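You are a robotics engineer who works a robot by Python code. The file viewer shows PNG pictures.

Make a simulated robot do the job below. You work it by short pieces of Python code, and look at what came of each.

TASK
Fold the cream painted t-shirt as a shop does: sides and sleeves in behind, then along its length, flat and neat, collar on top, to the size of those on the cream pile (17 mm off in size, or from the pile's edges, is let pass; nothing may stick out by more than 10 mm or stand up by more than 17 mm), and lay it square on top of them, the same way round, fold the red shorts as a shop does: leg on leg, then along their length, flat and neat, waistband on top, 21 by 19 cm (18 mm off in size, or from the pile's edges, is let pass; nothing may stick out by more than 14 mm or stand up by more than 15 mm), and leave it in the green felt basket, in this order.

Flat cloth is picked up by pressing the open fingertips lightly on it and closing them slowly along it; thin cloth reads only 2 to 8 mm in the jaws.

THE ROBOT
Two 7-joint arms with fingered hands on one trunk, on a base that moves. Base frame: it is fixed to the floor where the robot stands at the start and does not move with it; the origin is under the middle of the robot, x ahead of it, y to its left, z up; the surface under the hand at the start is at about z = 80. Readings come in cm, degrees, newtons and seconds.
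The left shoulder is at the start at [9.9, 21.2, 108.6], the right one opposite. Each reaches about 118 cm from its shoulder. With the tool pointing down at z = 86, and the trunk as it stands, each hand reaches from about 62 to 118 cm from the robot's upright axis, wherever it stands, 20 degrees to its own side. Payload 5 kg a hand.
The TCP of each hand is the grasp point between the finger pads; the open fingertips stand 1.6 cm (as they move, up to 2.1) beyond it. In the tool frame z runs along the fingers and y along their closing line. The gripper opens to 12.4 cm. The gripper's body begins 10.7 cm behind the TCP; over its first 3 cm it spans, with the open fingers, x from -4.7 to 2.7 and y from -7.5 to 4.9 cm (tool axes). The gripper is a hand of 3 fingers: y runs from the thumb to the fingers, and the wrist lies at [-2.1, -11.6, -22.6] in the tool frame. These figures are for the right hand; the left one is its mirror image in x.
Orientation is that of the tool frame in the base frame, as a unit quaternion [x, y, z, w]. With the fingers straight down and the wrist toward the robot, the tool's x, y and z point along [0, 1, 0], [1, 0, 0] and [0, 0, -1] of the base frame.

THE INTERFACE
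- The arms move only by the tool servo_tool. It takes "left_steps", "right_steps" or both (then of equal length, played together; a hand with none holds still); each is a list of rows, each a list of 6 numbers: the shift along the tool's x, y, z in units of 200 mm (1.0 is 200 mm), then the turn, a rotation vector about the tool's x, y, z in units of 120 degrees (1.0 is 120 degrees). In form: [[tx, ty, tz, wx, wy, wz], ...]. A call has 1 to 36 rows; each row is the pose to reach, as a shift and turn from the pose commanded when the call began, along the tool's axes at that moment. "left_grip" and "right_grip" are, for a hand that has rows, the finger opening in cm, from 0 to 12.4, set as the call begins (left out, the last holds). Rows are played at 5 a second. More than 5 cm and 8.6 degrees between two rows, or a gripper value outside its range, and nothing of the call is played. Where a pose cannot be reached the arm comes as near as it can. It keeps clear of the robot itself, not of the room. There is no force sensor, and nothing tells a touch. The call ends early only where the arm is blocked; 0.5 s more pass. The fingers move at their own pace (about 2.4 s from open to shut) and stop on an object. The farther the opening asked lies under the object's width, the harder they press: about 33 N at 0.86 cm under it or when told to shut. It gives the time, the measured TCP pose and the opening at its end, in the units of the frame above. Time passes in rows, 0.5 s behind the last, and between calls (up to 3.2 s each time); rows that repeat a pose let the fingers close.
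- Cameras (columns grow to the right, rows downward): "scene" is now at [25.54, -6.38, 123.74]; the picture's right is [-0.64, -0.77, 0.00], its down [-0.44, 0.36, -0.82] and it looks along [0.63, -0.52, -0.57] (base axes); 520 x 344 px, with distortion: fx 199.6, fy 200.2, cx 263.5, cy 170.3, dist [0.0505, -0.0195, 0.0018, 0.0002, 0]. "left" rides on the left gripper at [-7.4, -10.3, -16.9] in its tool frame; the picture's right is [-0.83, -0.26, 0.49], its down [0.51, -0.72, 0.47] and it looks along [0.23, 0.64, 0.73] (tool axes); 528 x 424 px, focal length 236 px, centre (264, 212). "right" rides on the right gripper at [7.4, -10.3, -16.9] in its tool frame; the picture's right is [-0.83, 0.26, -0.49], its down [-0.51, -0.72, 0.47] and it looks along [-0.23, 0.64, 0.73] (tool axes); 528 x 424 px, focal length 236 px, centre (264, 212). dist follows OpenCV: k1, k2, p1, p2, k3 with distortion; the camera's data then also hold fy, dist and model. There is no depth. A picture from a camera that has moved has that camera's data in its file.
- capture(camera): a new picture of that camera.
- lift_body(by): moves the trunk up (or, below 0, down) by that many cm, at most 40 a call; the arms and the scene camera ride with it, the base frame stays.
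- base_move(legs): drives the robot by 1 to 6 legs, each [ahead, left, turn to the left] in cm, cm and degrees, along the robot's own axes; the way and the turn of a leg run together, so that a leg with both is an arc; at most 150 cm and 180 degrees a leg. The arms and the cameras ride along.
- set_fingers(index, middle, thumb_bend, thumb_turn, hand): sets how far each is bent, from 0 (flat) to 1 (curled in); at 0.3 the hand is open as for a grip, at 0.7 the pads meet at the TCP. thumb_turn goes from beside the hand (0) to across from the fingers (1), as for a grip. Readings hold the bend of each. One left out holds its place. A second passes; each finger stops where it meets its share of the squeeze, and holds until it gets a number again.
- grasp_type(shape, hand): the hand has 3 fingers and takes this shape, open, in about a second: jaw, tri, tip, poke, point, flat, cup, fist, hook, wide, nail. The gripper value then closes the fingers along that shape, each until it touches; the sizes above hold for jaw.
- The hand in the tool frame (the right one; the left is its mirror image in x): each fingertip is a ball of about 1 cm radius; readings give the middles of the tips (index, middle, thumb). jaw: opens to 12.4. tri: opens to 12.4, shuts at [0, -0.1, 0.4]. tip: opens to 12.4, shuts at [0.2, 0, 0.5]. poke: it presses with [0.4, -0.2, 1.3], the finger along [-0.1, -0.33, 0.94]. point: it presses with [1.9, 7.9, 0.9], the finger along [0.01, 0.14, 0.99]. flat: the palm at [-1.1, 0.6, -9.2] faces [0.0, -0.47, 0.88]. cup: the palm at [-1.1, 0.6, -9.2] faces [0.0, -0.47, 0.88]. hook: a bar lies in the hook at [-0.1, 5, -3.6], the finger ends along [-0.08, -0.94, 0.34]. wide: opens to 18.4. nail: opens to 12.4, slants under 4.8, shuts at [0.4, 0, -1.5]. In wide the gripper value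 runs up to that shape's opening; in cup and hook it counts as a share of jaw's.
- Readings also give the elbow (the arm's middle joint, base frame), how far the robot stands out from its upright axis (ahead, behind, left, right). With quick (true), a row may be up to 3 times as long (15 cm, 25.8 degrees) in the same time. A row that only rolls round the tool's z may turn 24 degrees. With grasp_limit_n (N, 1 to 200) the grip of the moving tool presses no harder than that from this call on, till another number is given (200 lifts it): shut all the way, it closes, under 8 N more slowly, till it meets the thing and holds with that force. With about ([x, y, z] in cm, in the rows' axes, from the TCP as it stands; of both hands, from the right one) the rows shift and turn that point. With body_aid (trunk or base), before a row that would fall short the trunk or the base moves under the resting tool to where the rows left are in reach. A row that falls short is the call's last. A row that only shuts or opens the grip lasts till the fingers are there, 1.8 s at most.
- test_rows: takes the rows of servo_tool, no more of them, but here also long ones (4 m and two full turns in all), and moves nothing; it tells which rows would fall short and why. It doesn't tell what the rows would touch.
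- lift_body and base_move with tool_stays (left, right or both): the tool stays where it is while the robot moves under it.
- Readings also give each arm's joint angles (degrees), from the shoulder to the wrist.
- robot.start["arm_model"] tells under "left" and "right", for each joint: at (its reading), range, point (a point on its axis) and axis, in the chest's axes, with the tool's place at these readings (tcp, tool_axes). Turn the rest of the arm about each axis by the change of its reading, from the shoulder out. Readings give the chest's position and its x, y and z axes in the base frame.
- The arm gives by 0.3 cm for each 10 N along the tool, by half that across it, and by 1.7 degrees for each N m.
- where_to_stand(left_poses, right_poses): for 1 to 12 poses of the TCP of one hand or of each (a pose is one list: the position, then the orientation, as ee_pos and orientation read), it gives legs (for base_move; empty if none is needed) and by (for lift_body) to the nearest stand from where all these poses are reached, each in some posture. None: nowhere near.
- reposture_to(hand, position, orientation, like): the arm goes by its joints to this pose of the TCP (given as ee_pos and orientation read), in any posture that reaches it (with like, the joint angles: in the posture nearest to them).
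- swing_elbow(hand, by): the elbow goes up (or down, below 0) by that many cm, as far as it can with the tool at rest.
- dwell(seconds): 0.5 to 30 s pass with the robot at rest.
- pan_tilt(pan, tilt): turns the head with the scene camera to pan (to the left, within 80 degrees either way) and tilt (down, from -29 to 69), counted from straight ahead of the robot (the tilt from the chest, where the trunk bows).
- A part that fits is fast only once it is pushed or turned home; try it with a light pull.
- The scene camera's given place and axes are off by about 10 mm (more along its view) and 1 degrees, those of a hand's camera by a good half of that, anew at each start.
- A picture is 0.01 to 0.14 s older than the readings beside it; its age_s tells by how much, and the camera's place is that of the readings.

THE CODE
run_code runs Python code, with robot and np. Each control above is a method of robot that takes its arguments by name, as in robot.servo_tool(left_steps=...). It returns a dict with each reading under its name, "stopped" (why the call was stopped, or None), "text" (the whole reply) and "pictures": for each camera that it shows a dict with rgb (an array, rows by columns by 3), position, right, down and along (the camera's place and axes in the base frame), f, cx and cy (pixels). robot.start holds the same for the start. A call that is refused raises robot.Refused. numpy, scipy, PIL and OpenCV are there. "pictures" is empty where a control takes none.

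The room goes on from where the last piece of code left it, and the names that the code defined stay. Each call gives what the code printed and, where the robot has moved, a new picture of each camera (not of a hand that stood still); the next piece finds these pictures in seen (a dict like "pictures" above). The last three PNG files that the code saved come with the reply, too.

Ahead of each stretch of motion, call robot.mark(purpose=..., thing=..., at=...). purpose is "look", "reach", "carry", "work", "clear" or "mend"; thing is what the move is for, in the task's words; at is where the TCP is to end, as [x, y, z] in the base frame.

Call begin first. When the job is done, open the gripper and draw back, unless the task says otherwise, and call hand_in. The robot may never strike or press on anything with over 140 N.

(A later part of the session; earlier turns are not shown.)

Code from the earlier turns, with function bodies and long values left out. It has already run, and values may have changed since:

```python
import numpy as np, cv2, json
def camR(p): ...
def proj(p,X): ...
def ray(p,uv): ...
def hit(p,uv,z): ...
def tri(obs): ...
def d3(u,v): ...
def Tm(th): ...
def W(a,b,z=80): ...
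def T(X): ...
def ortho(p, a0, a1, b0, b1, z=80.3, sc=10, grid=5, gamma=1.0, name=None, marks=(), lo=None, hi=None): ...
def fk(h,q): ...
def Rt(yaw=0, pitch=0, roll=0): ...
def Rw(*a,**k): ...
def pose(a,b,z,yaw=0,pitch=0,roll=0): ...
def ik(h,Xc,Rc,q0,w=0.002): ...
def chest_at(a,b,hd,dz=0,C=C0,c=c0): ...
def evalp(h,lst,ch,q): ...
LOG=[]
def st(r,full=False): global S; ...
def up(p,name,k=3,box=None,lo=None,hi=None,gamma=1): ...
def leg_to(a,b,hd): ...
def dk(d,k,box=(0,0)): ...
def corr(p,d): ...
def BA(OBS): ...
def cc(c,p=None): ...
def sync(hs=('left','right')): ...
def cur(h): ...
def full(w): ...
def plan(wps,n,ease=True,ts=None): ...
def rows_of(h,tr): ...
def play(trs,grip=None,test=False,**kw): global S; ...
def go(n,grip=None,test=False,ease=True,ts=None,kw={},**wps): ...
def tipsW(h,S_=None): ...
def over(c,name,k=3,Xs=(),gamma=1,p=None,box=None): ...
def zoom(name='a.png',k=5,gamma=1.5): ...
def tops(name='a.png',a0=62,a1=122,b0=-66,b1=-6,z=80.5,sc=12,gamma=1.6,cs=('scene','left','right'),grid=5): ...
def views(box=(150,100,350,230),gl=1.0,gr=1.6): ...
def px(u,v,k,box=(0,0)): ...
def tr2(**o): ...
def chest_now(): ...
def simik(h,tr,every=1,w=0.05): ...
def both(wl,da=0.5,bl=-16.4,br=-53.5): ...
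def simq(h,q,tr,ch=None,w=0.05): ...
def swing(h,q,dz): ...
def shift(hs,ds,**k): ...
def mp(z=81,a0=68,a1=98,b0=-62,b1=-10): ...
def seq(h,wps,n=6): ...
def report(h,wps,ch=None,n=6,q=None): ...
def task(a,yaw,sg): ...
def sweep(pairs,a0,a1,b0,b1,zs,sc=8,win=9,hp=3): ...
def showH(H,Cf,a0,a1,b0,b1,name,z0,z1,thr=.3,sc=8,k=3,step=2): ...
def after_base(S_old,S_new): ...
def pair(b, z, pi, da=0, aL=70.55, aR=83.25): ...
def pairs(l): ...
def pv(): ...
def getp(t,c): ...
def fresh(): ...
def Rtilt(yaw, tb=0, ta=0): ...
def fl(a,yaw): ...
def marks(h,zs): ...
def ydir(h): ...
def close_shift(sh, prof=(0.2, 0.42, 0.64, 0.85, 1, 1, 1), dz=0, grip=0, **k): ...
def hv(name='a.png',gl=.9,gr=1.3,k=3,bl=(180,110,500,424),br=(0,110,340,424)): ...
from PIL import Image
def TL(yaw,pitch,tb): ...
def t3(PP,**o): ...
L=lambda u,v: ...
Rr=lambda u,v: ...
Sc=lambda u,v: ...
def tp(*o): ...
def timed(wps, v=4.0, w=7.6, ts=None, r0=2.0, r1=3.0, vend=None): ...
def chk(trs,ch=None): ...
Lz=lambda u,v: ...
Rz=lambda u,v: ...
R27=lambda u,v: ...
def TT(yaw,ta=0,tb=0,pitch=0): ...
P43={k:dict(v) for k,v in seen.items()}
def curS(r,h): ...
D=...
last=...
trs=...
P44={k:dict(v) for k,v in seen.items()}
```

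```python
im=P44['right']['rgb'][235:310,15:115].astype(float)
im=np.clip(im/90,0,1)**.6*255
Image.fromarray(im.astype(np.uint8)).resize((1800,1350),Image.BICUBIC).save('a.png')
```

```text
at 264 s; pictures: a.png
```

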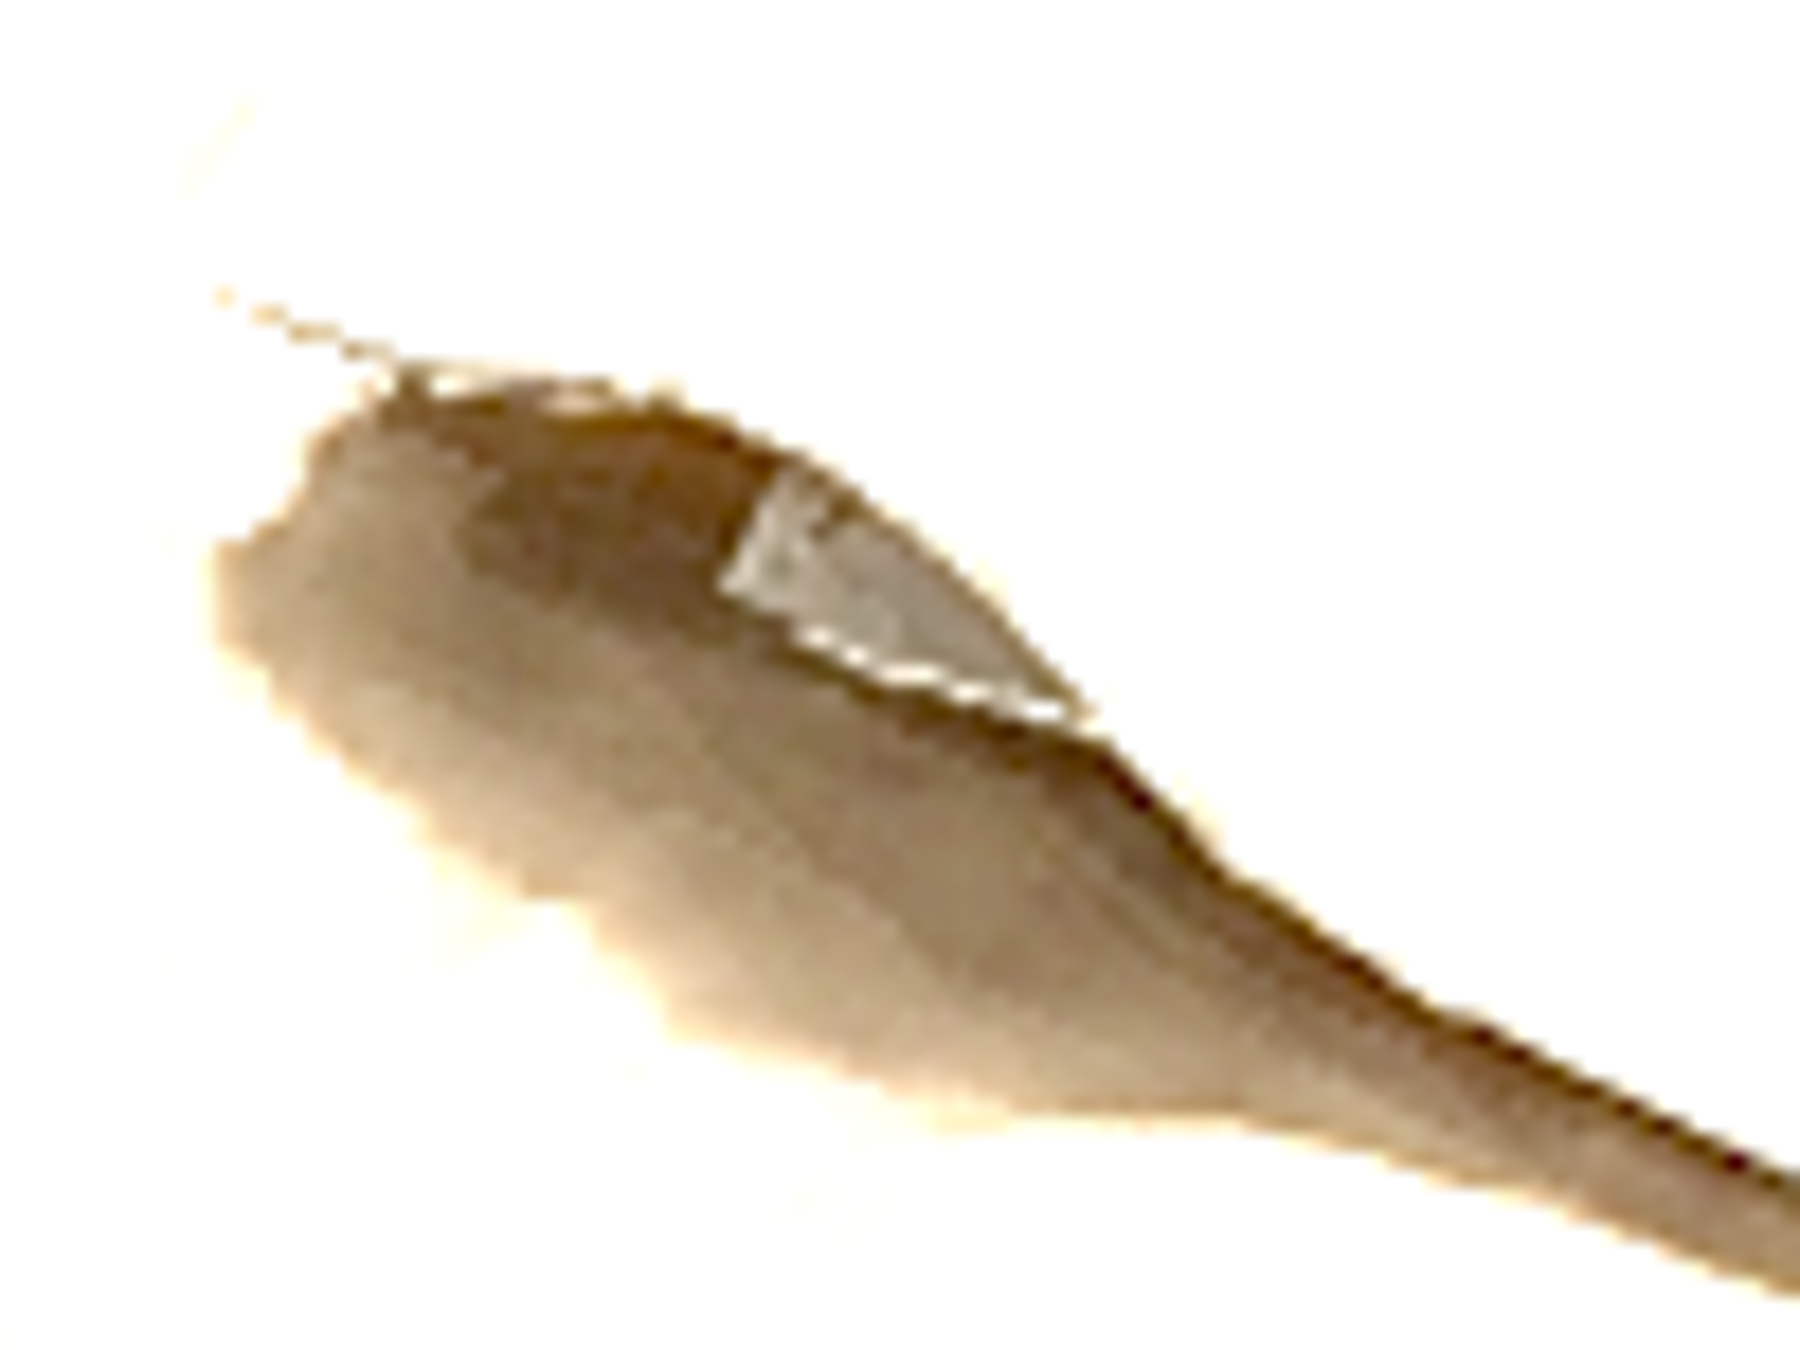

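```python
def spread(sh,n,grip,dz={},hold=1,**k):
    prof=[min(1,(i+1)/n) for i in range(int(np.ceil(n))+hold)]
    ds={}
    for h,d in sh.items():
        m=abs(d)*2/1.05
        ds[h]=[tuple(ydir(h)*np.array([1,1,0])*d*min(1,(i+1)/m)+np.array([0,0,dz.get(h,0)*min(1,(i+1)/m)])) for i in range(len(prof))]
    return shift(tuple(sh),ds,grip=grip,**k)
robot.mark(purpose='work',thing='cream painted t-shirt',at=[float(x) for x in W(86.1,-26.7,82.3)])
spread({'left':-4.45,'right':-3.7},8.5,{'left':9.5,'right':8.0},dz={'left':0.08,'right':0.05},hold=0)
fresh(); P45={k:dict(v) for k,v in seen.items()}
Image.fromarray(over('right',None,4,gamma=1.3,box=(10,0,400,390))).save('a.png')
Image.fromarray(over('left',None,8,gamma=.9,box=(140,185,360,400))).save('b.png')
```

```text
t 266.5 stopped None wall 24s ["left joints allow a turn about the tool's z of", "right joints allow a turn about the tool's z of"]
  left [ 86.   -26.7   82.24] err [-0.12  0.02 -0.04] rot [-0.3  0.1 -0.1] w 9.39 tipz [81.61 81.6  82.01] tips [[-0.82, 5.6, 0.46], [1.62, 5.58, 0.47], [0.0, -5.66, 0.4]] elb [ 60.  13. 127.] q [ 113.   31. -120.   99.   45.  -46.   78.]
  right [ 89.57 -52.44  82.4 ] err [ 0.07 -0.15  0.15] rot [-0.  -0.1 -0.2] w 7.73 tipz [81.73 81.77 82.28] tips [[0.8, 4.86, 0.5], [-1.6, 5.03, 0.46], [-0.09, -5.11, 0.3]] elb [ 51. -79. 109.] q [ 80.  40. -62.  71.  98. -73. -71.]
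at 267 s; pictures: scene, right, left, a.png, b.png
```

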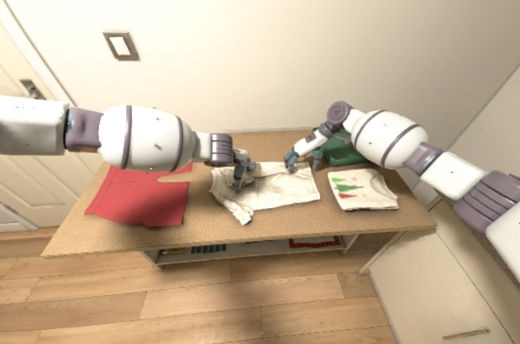

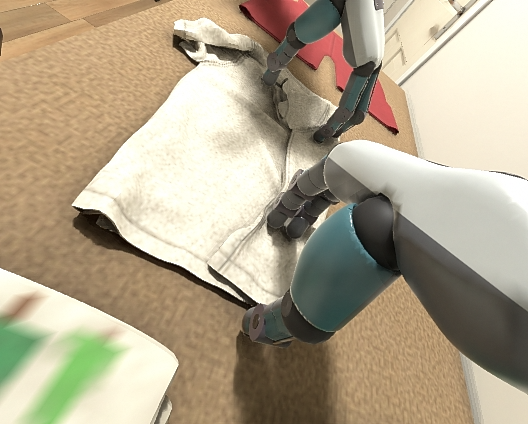

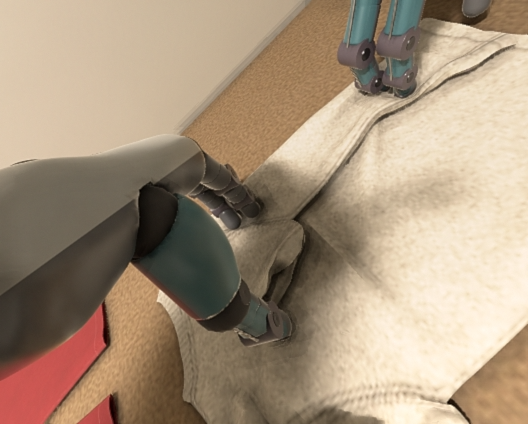

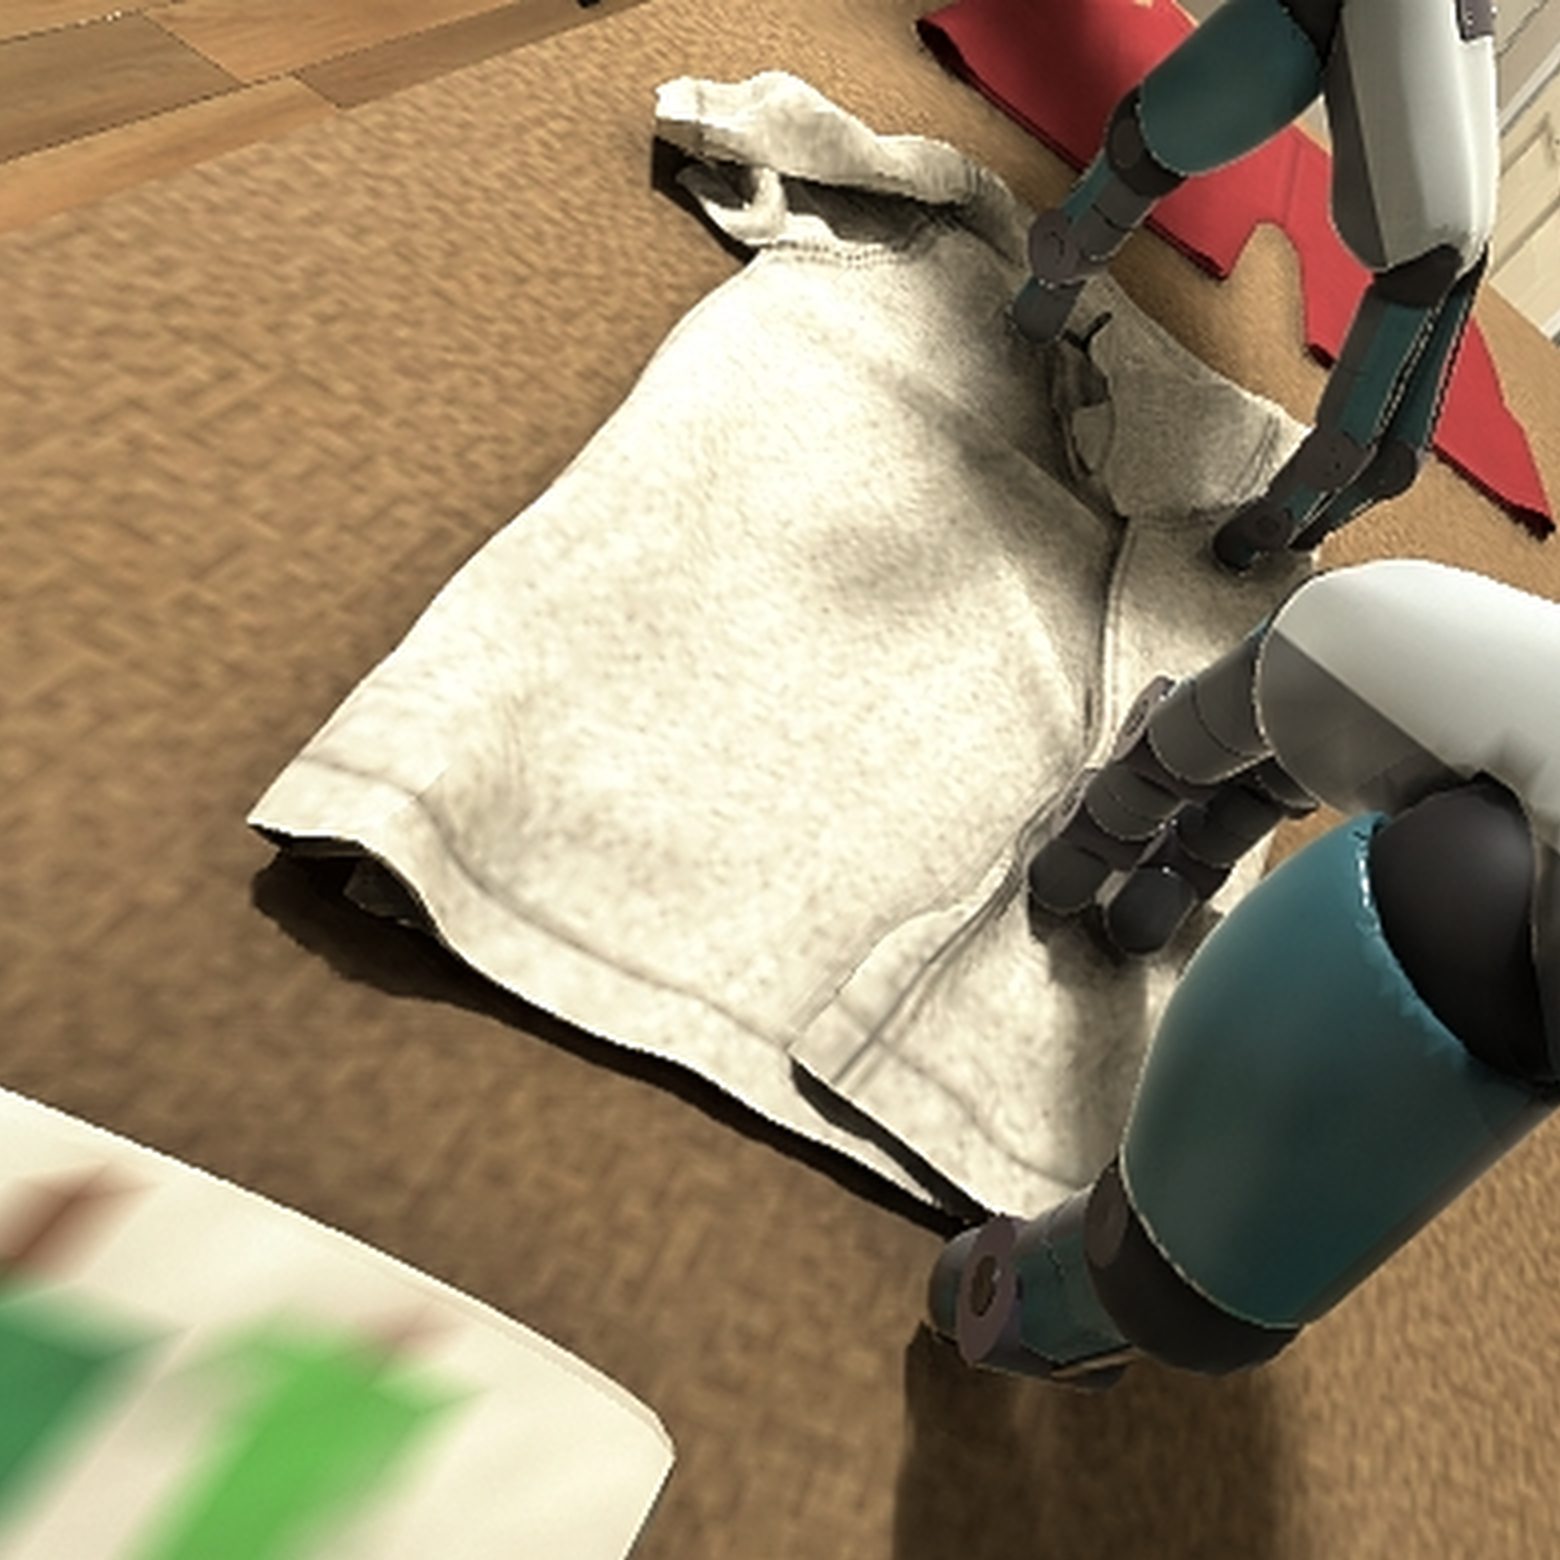

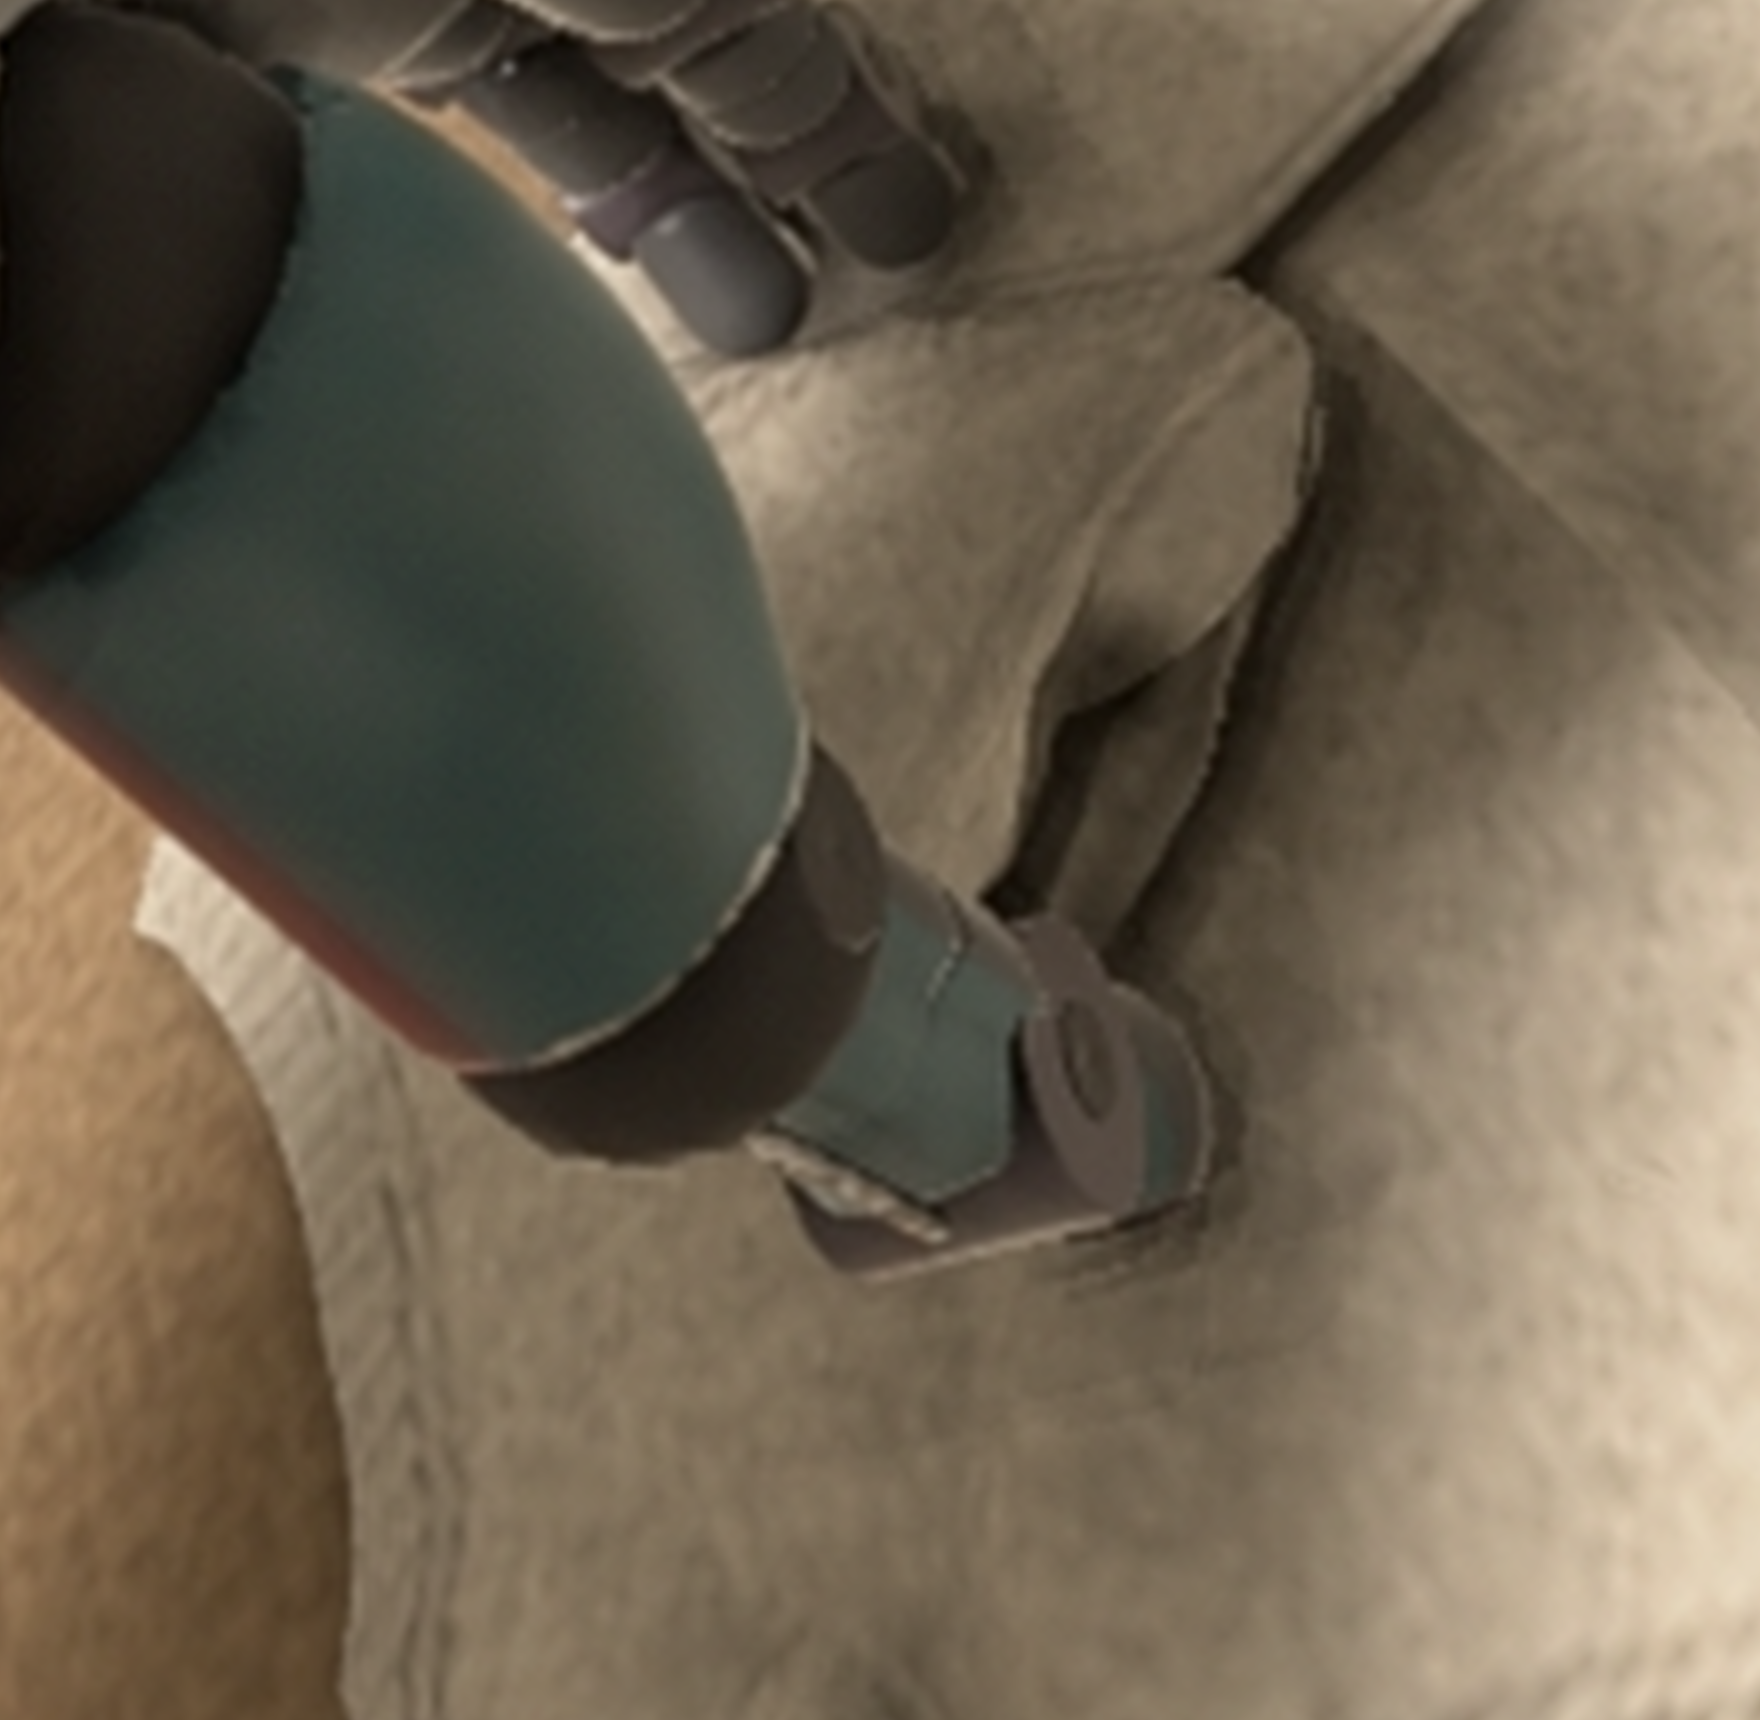

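```python
trs=timed({'left':[(85.9,-26.7,84.8,-14,-1,0),(82,-26.5,87,5,0,0),(75.2,-26.8,86,38,1,0),(74.3,-26.6,83.8,43,1,0),(74.2,-26.5,82.25,43,1,0)],
 'right':[(89.5,-52.2,84.8,90,-1,0),(88,-47.5,86.5,90,0,0),(84.8,-39,85.5,90,1,0),(84.3,-38,83.3,90,1,0),(84.3,-38,81.7,90,1,0)]},v=2.4,vend=0.7,r0=1.0,ts=[.14,.38,.7,.87,1])
chk(trs)
robot.mark(purpose='reach',thing='cream painted t-shirt',at=[float(x) for x in W(74.2,-26.5,82.25)])
play(trs,grip={'left':5,'right':2})
fresh(); P46={k:dict(v) for k,v in seen.items()}
Image.fromarray(over('right',None,4,gamma=1.3,box=(10,0,450,390))).save('a.png')
Image.fromarray(over('left',None,4,gamma=.9,box=(100,100,528,424))).save('b.png')
```

```text
left 14 rows; maxstep 8.0 |q6|min 47.0 err 0.1 marg 17.0 end [ 105.   24. -112.  111.   47.  -97.  138.] elb [ 61.   8. 121.]
right 14 rows; maxstep 2.0 |q6|min 66.0 err 0.0 marg 41.0 end [ 77.  36. -64.  83.  92. -66. -56.] elb [ 51. -77. 106.]
t 269.8 stopped None wall 27s ["left joints allow a turn about the tool's z of", "right joints allow a turn about the tool's z of"]
  left [ 74.3  -26.36  82.31] err [0.1  0.14 0.06] rot [-0.2  0.1  0.1] w 5.07 tipz [81.86 81.98 81.96] tips [[-0.72, 3.54, 0.52], [1.59, 3.46, 0.4], [0.02, -3.64, 0.28]] elb [ 61.   8. 121.] q [ 105.   24. -113.  111.   47.  -97.  138.]
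  right [ 84.46 -38.21  81.72] err [ 0.16 -0.21  0.02] rot [ 0.1 -0.2 -0.2] w 2.17 tipz [81.2  81.26 81.33] tips [[0.84, 2.07, 0.55], [-1.46, 1.95, 0.49], [-0.05, -2.07, 0.36]] elb [ 51. -77. 107.] q [ 78.  36. -65.  83.  93. -65. -56.]
at 270 s; pictures: scene, right, left, a.png, b.png
```

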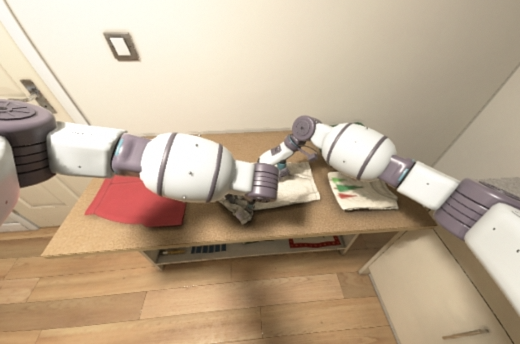

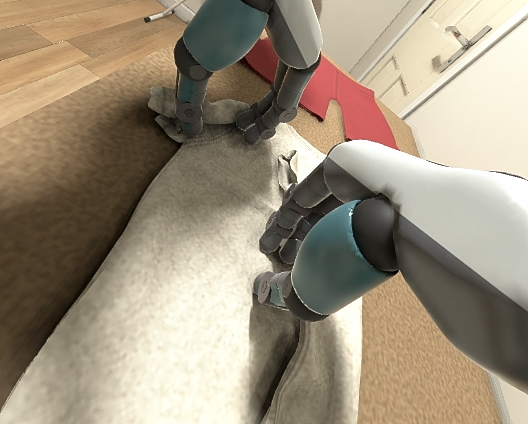

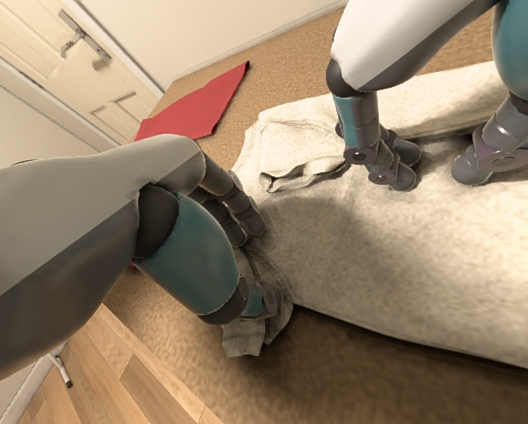

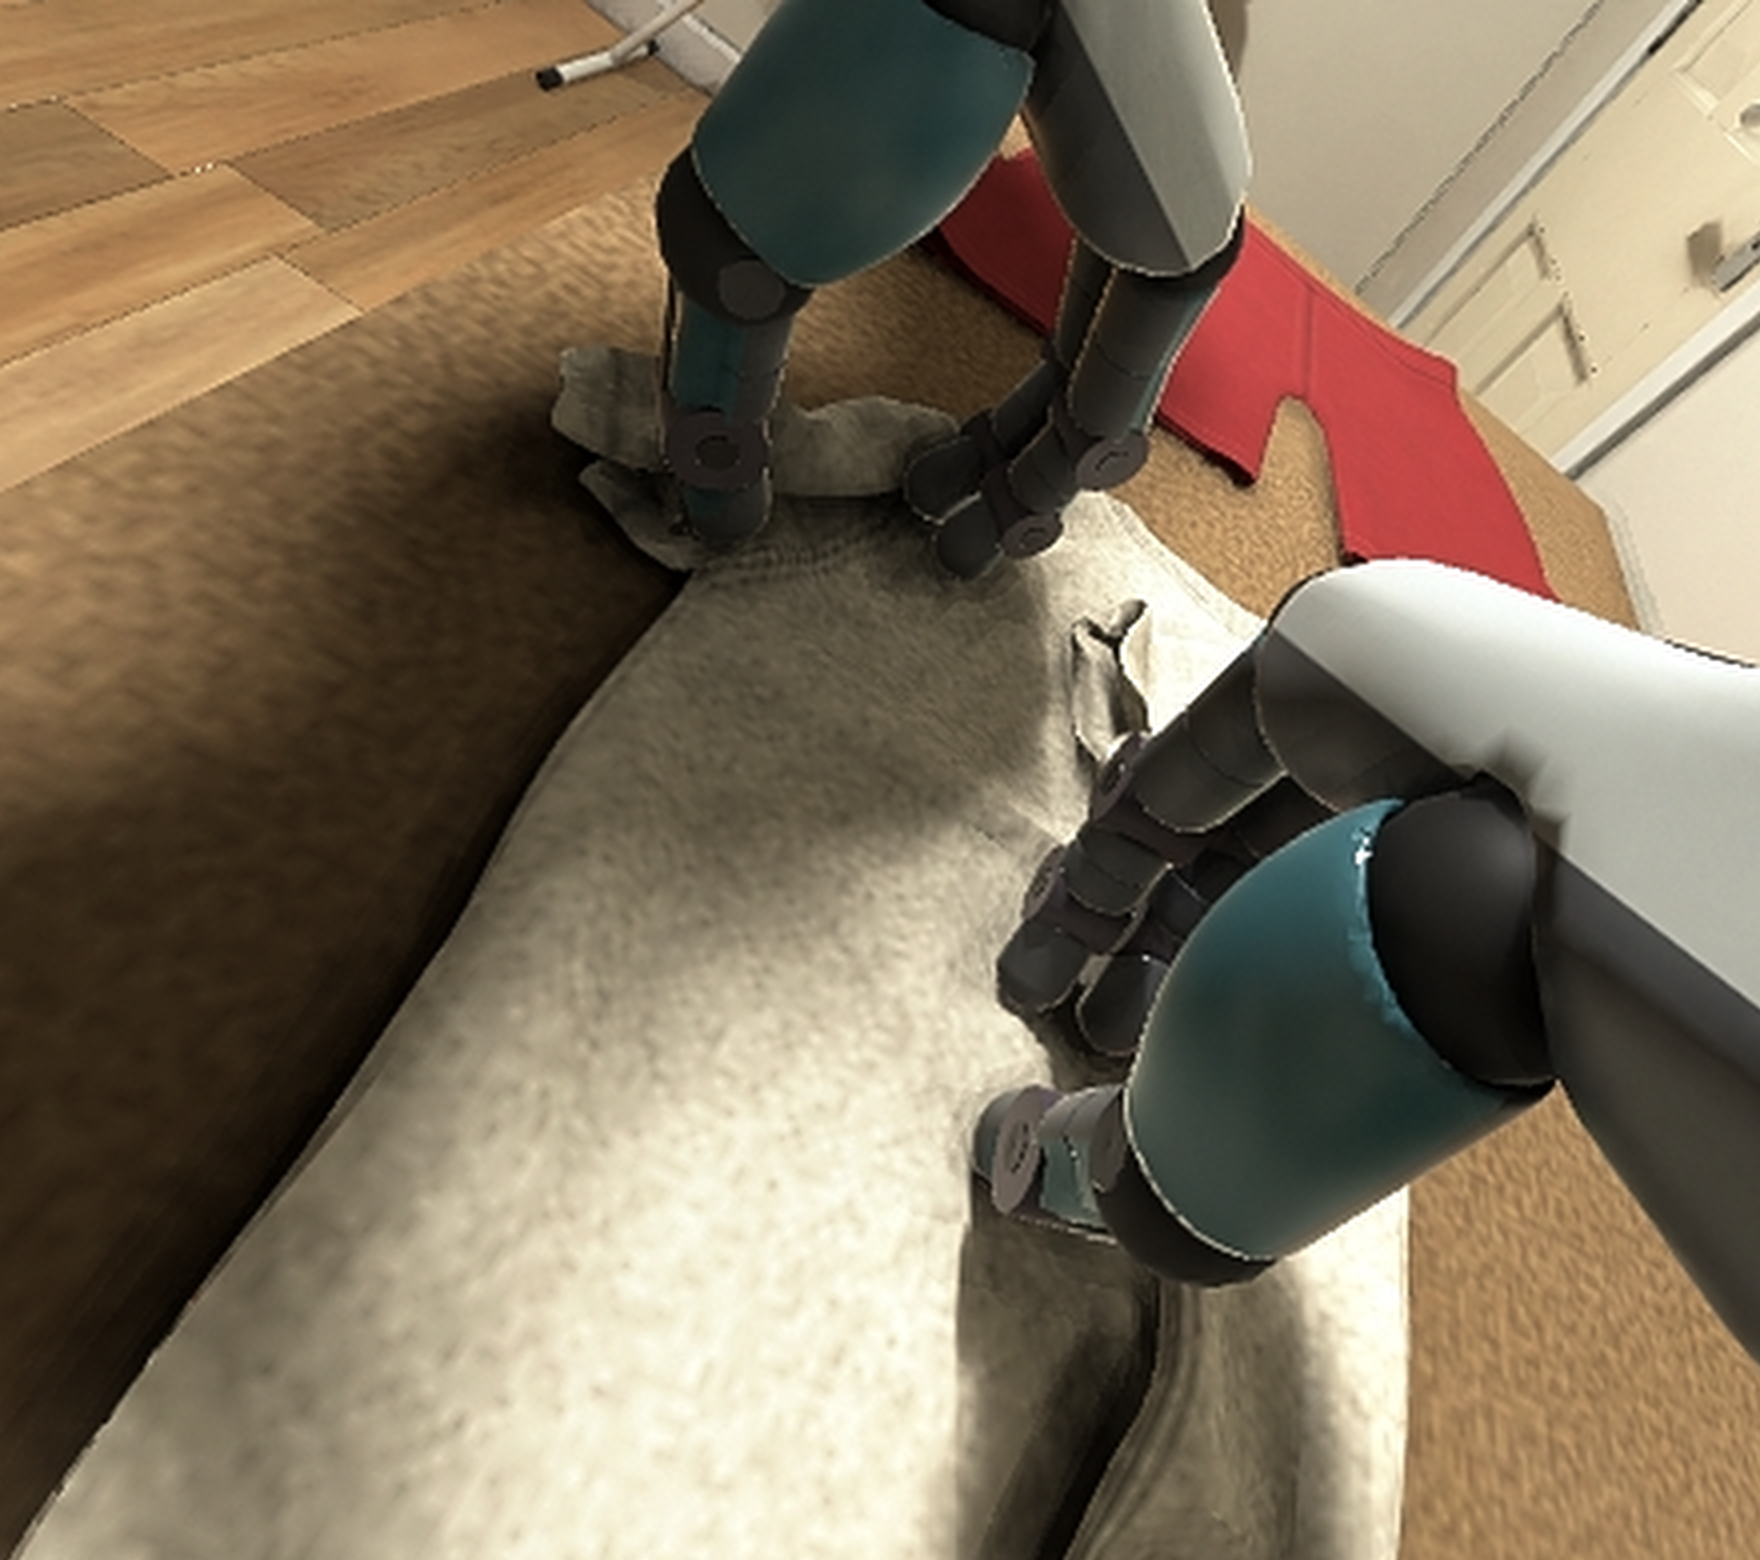

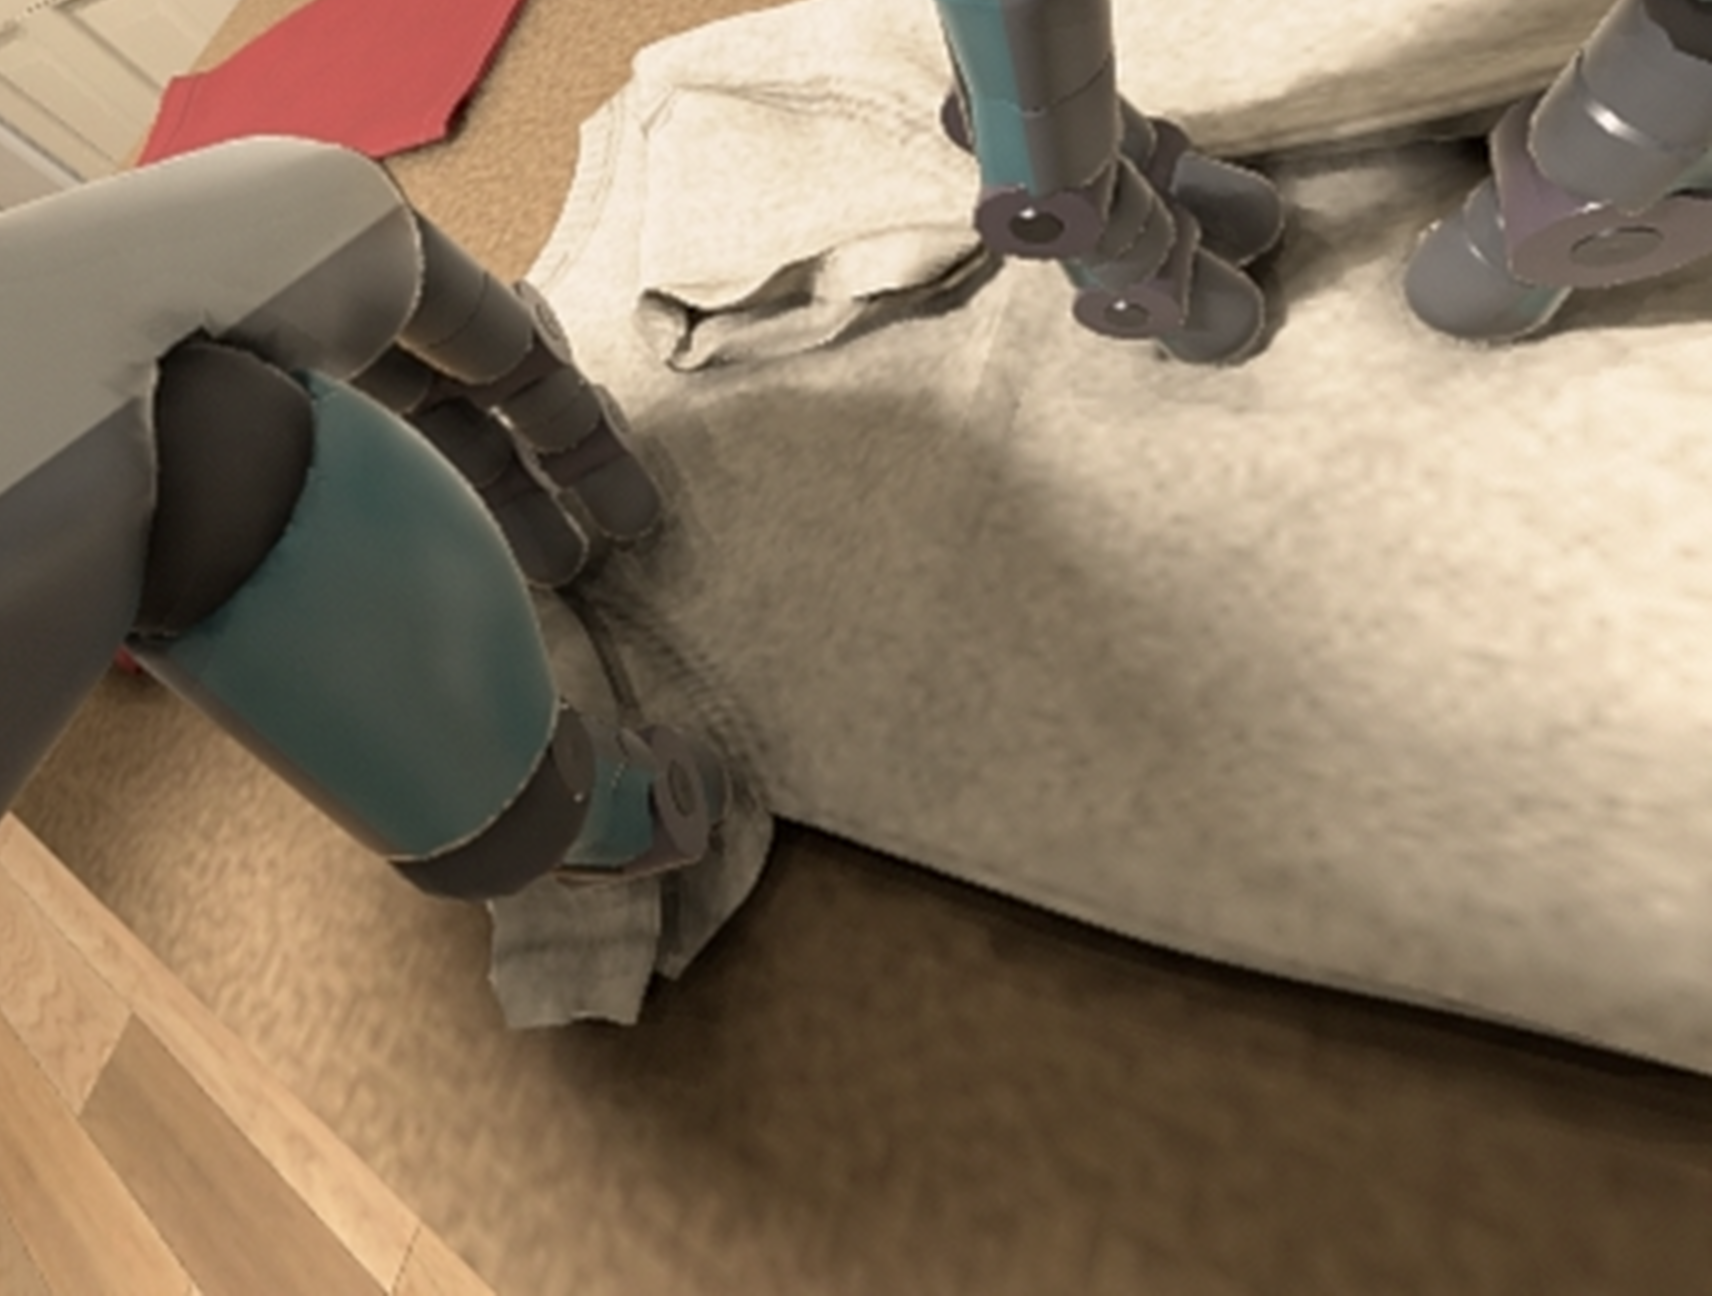

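```python
trs=timed({'left':[(73.0,-25.3,82.05,43,1,0),(70.5,-22.8,82.2,41,1,0),(67.5,-19.9,82.2,38,1,0),(65.3,-17.8,82.2,35,1,0),(64.6,-17.6,83.6,32,1,0),(65,-19.5,87.5,26,1,0)]},v=1.3,vend=0.9)
chk(trs)
robot.mark(purpose='work',thing='cream painted t-shirt',at=[float(x) for x in W(65,-19.5,87.5)])
play(trs)
fresh(); P47={k:dict(v) for k,v in seen.items()}
Image.fromarray(over('right',None,7,gamma=1.0,box=(100,30,350,210))).save('a.png')
Image.fromarray(over('left',None,5,gamma=.9,box=(160,100,528,424))).save('b.png')
```

```text
left 17 rows; maxstep 2.0 |q6|min 93.0 err 0.0 marg 11.0 end [ 112.   38. -118.  133.   39.  -93.  130.] elb [ 56.  18. 126.]
t 273.5 stopped None wall 31s ["left joints allow a turn about the tool's z of"]
  left [ 65.15 -19.15  87.6 ] err [0.15 0.35 0.1 ] rot [ 0.  -0.2 -0. ] w 5.07 tipz [87.14 87.25 87.26] tips [[-0.72, 3.54, 0.52], [1.59, 3.46, 0.4], [0.02, -3.64, 0.28]] elb [ 56.  18. 127.] q [ 113.   38. -119.  133.   39.  -93.  130.]
at 273 s; pictures: scene, right, left, a.png, b.png
```

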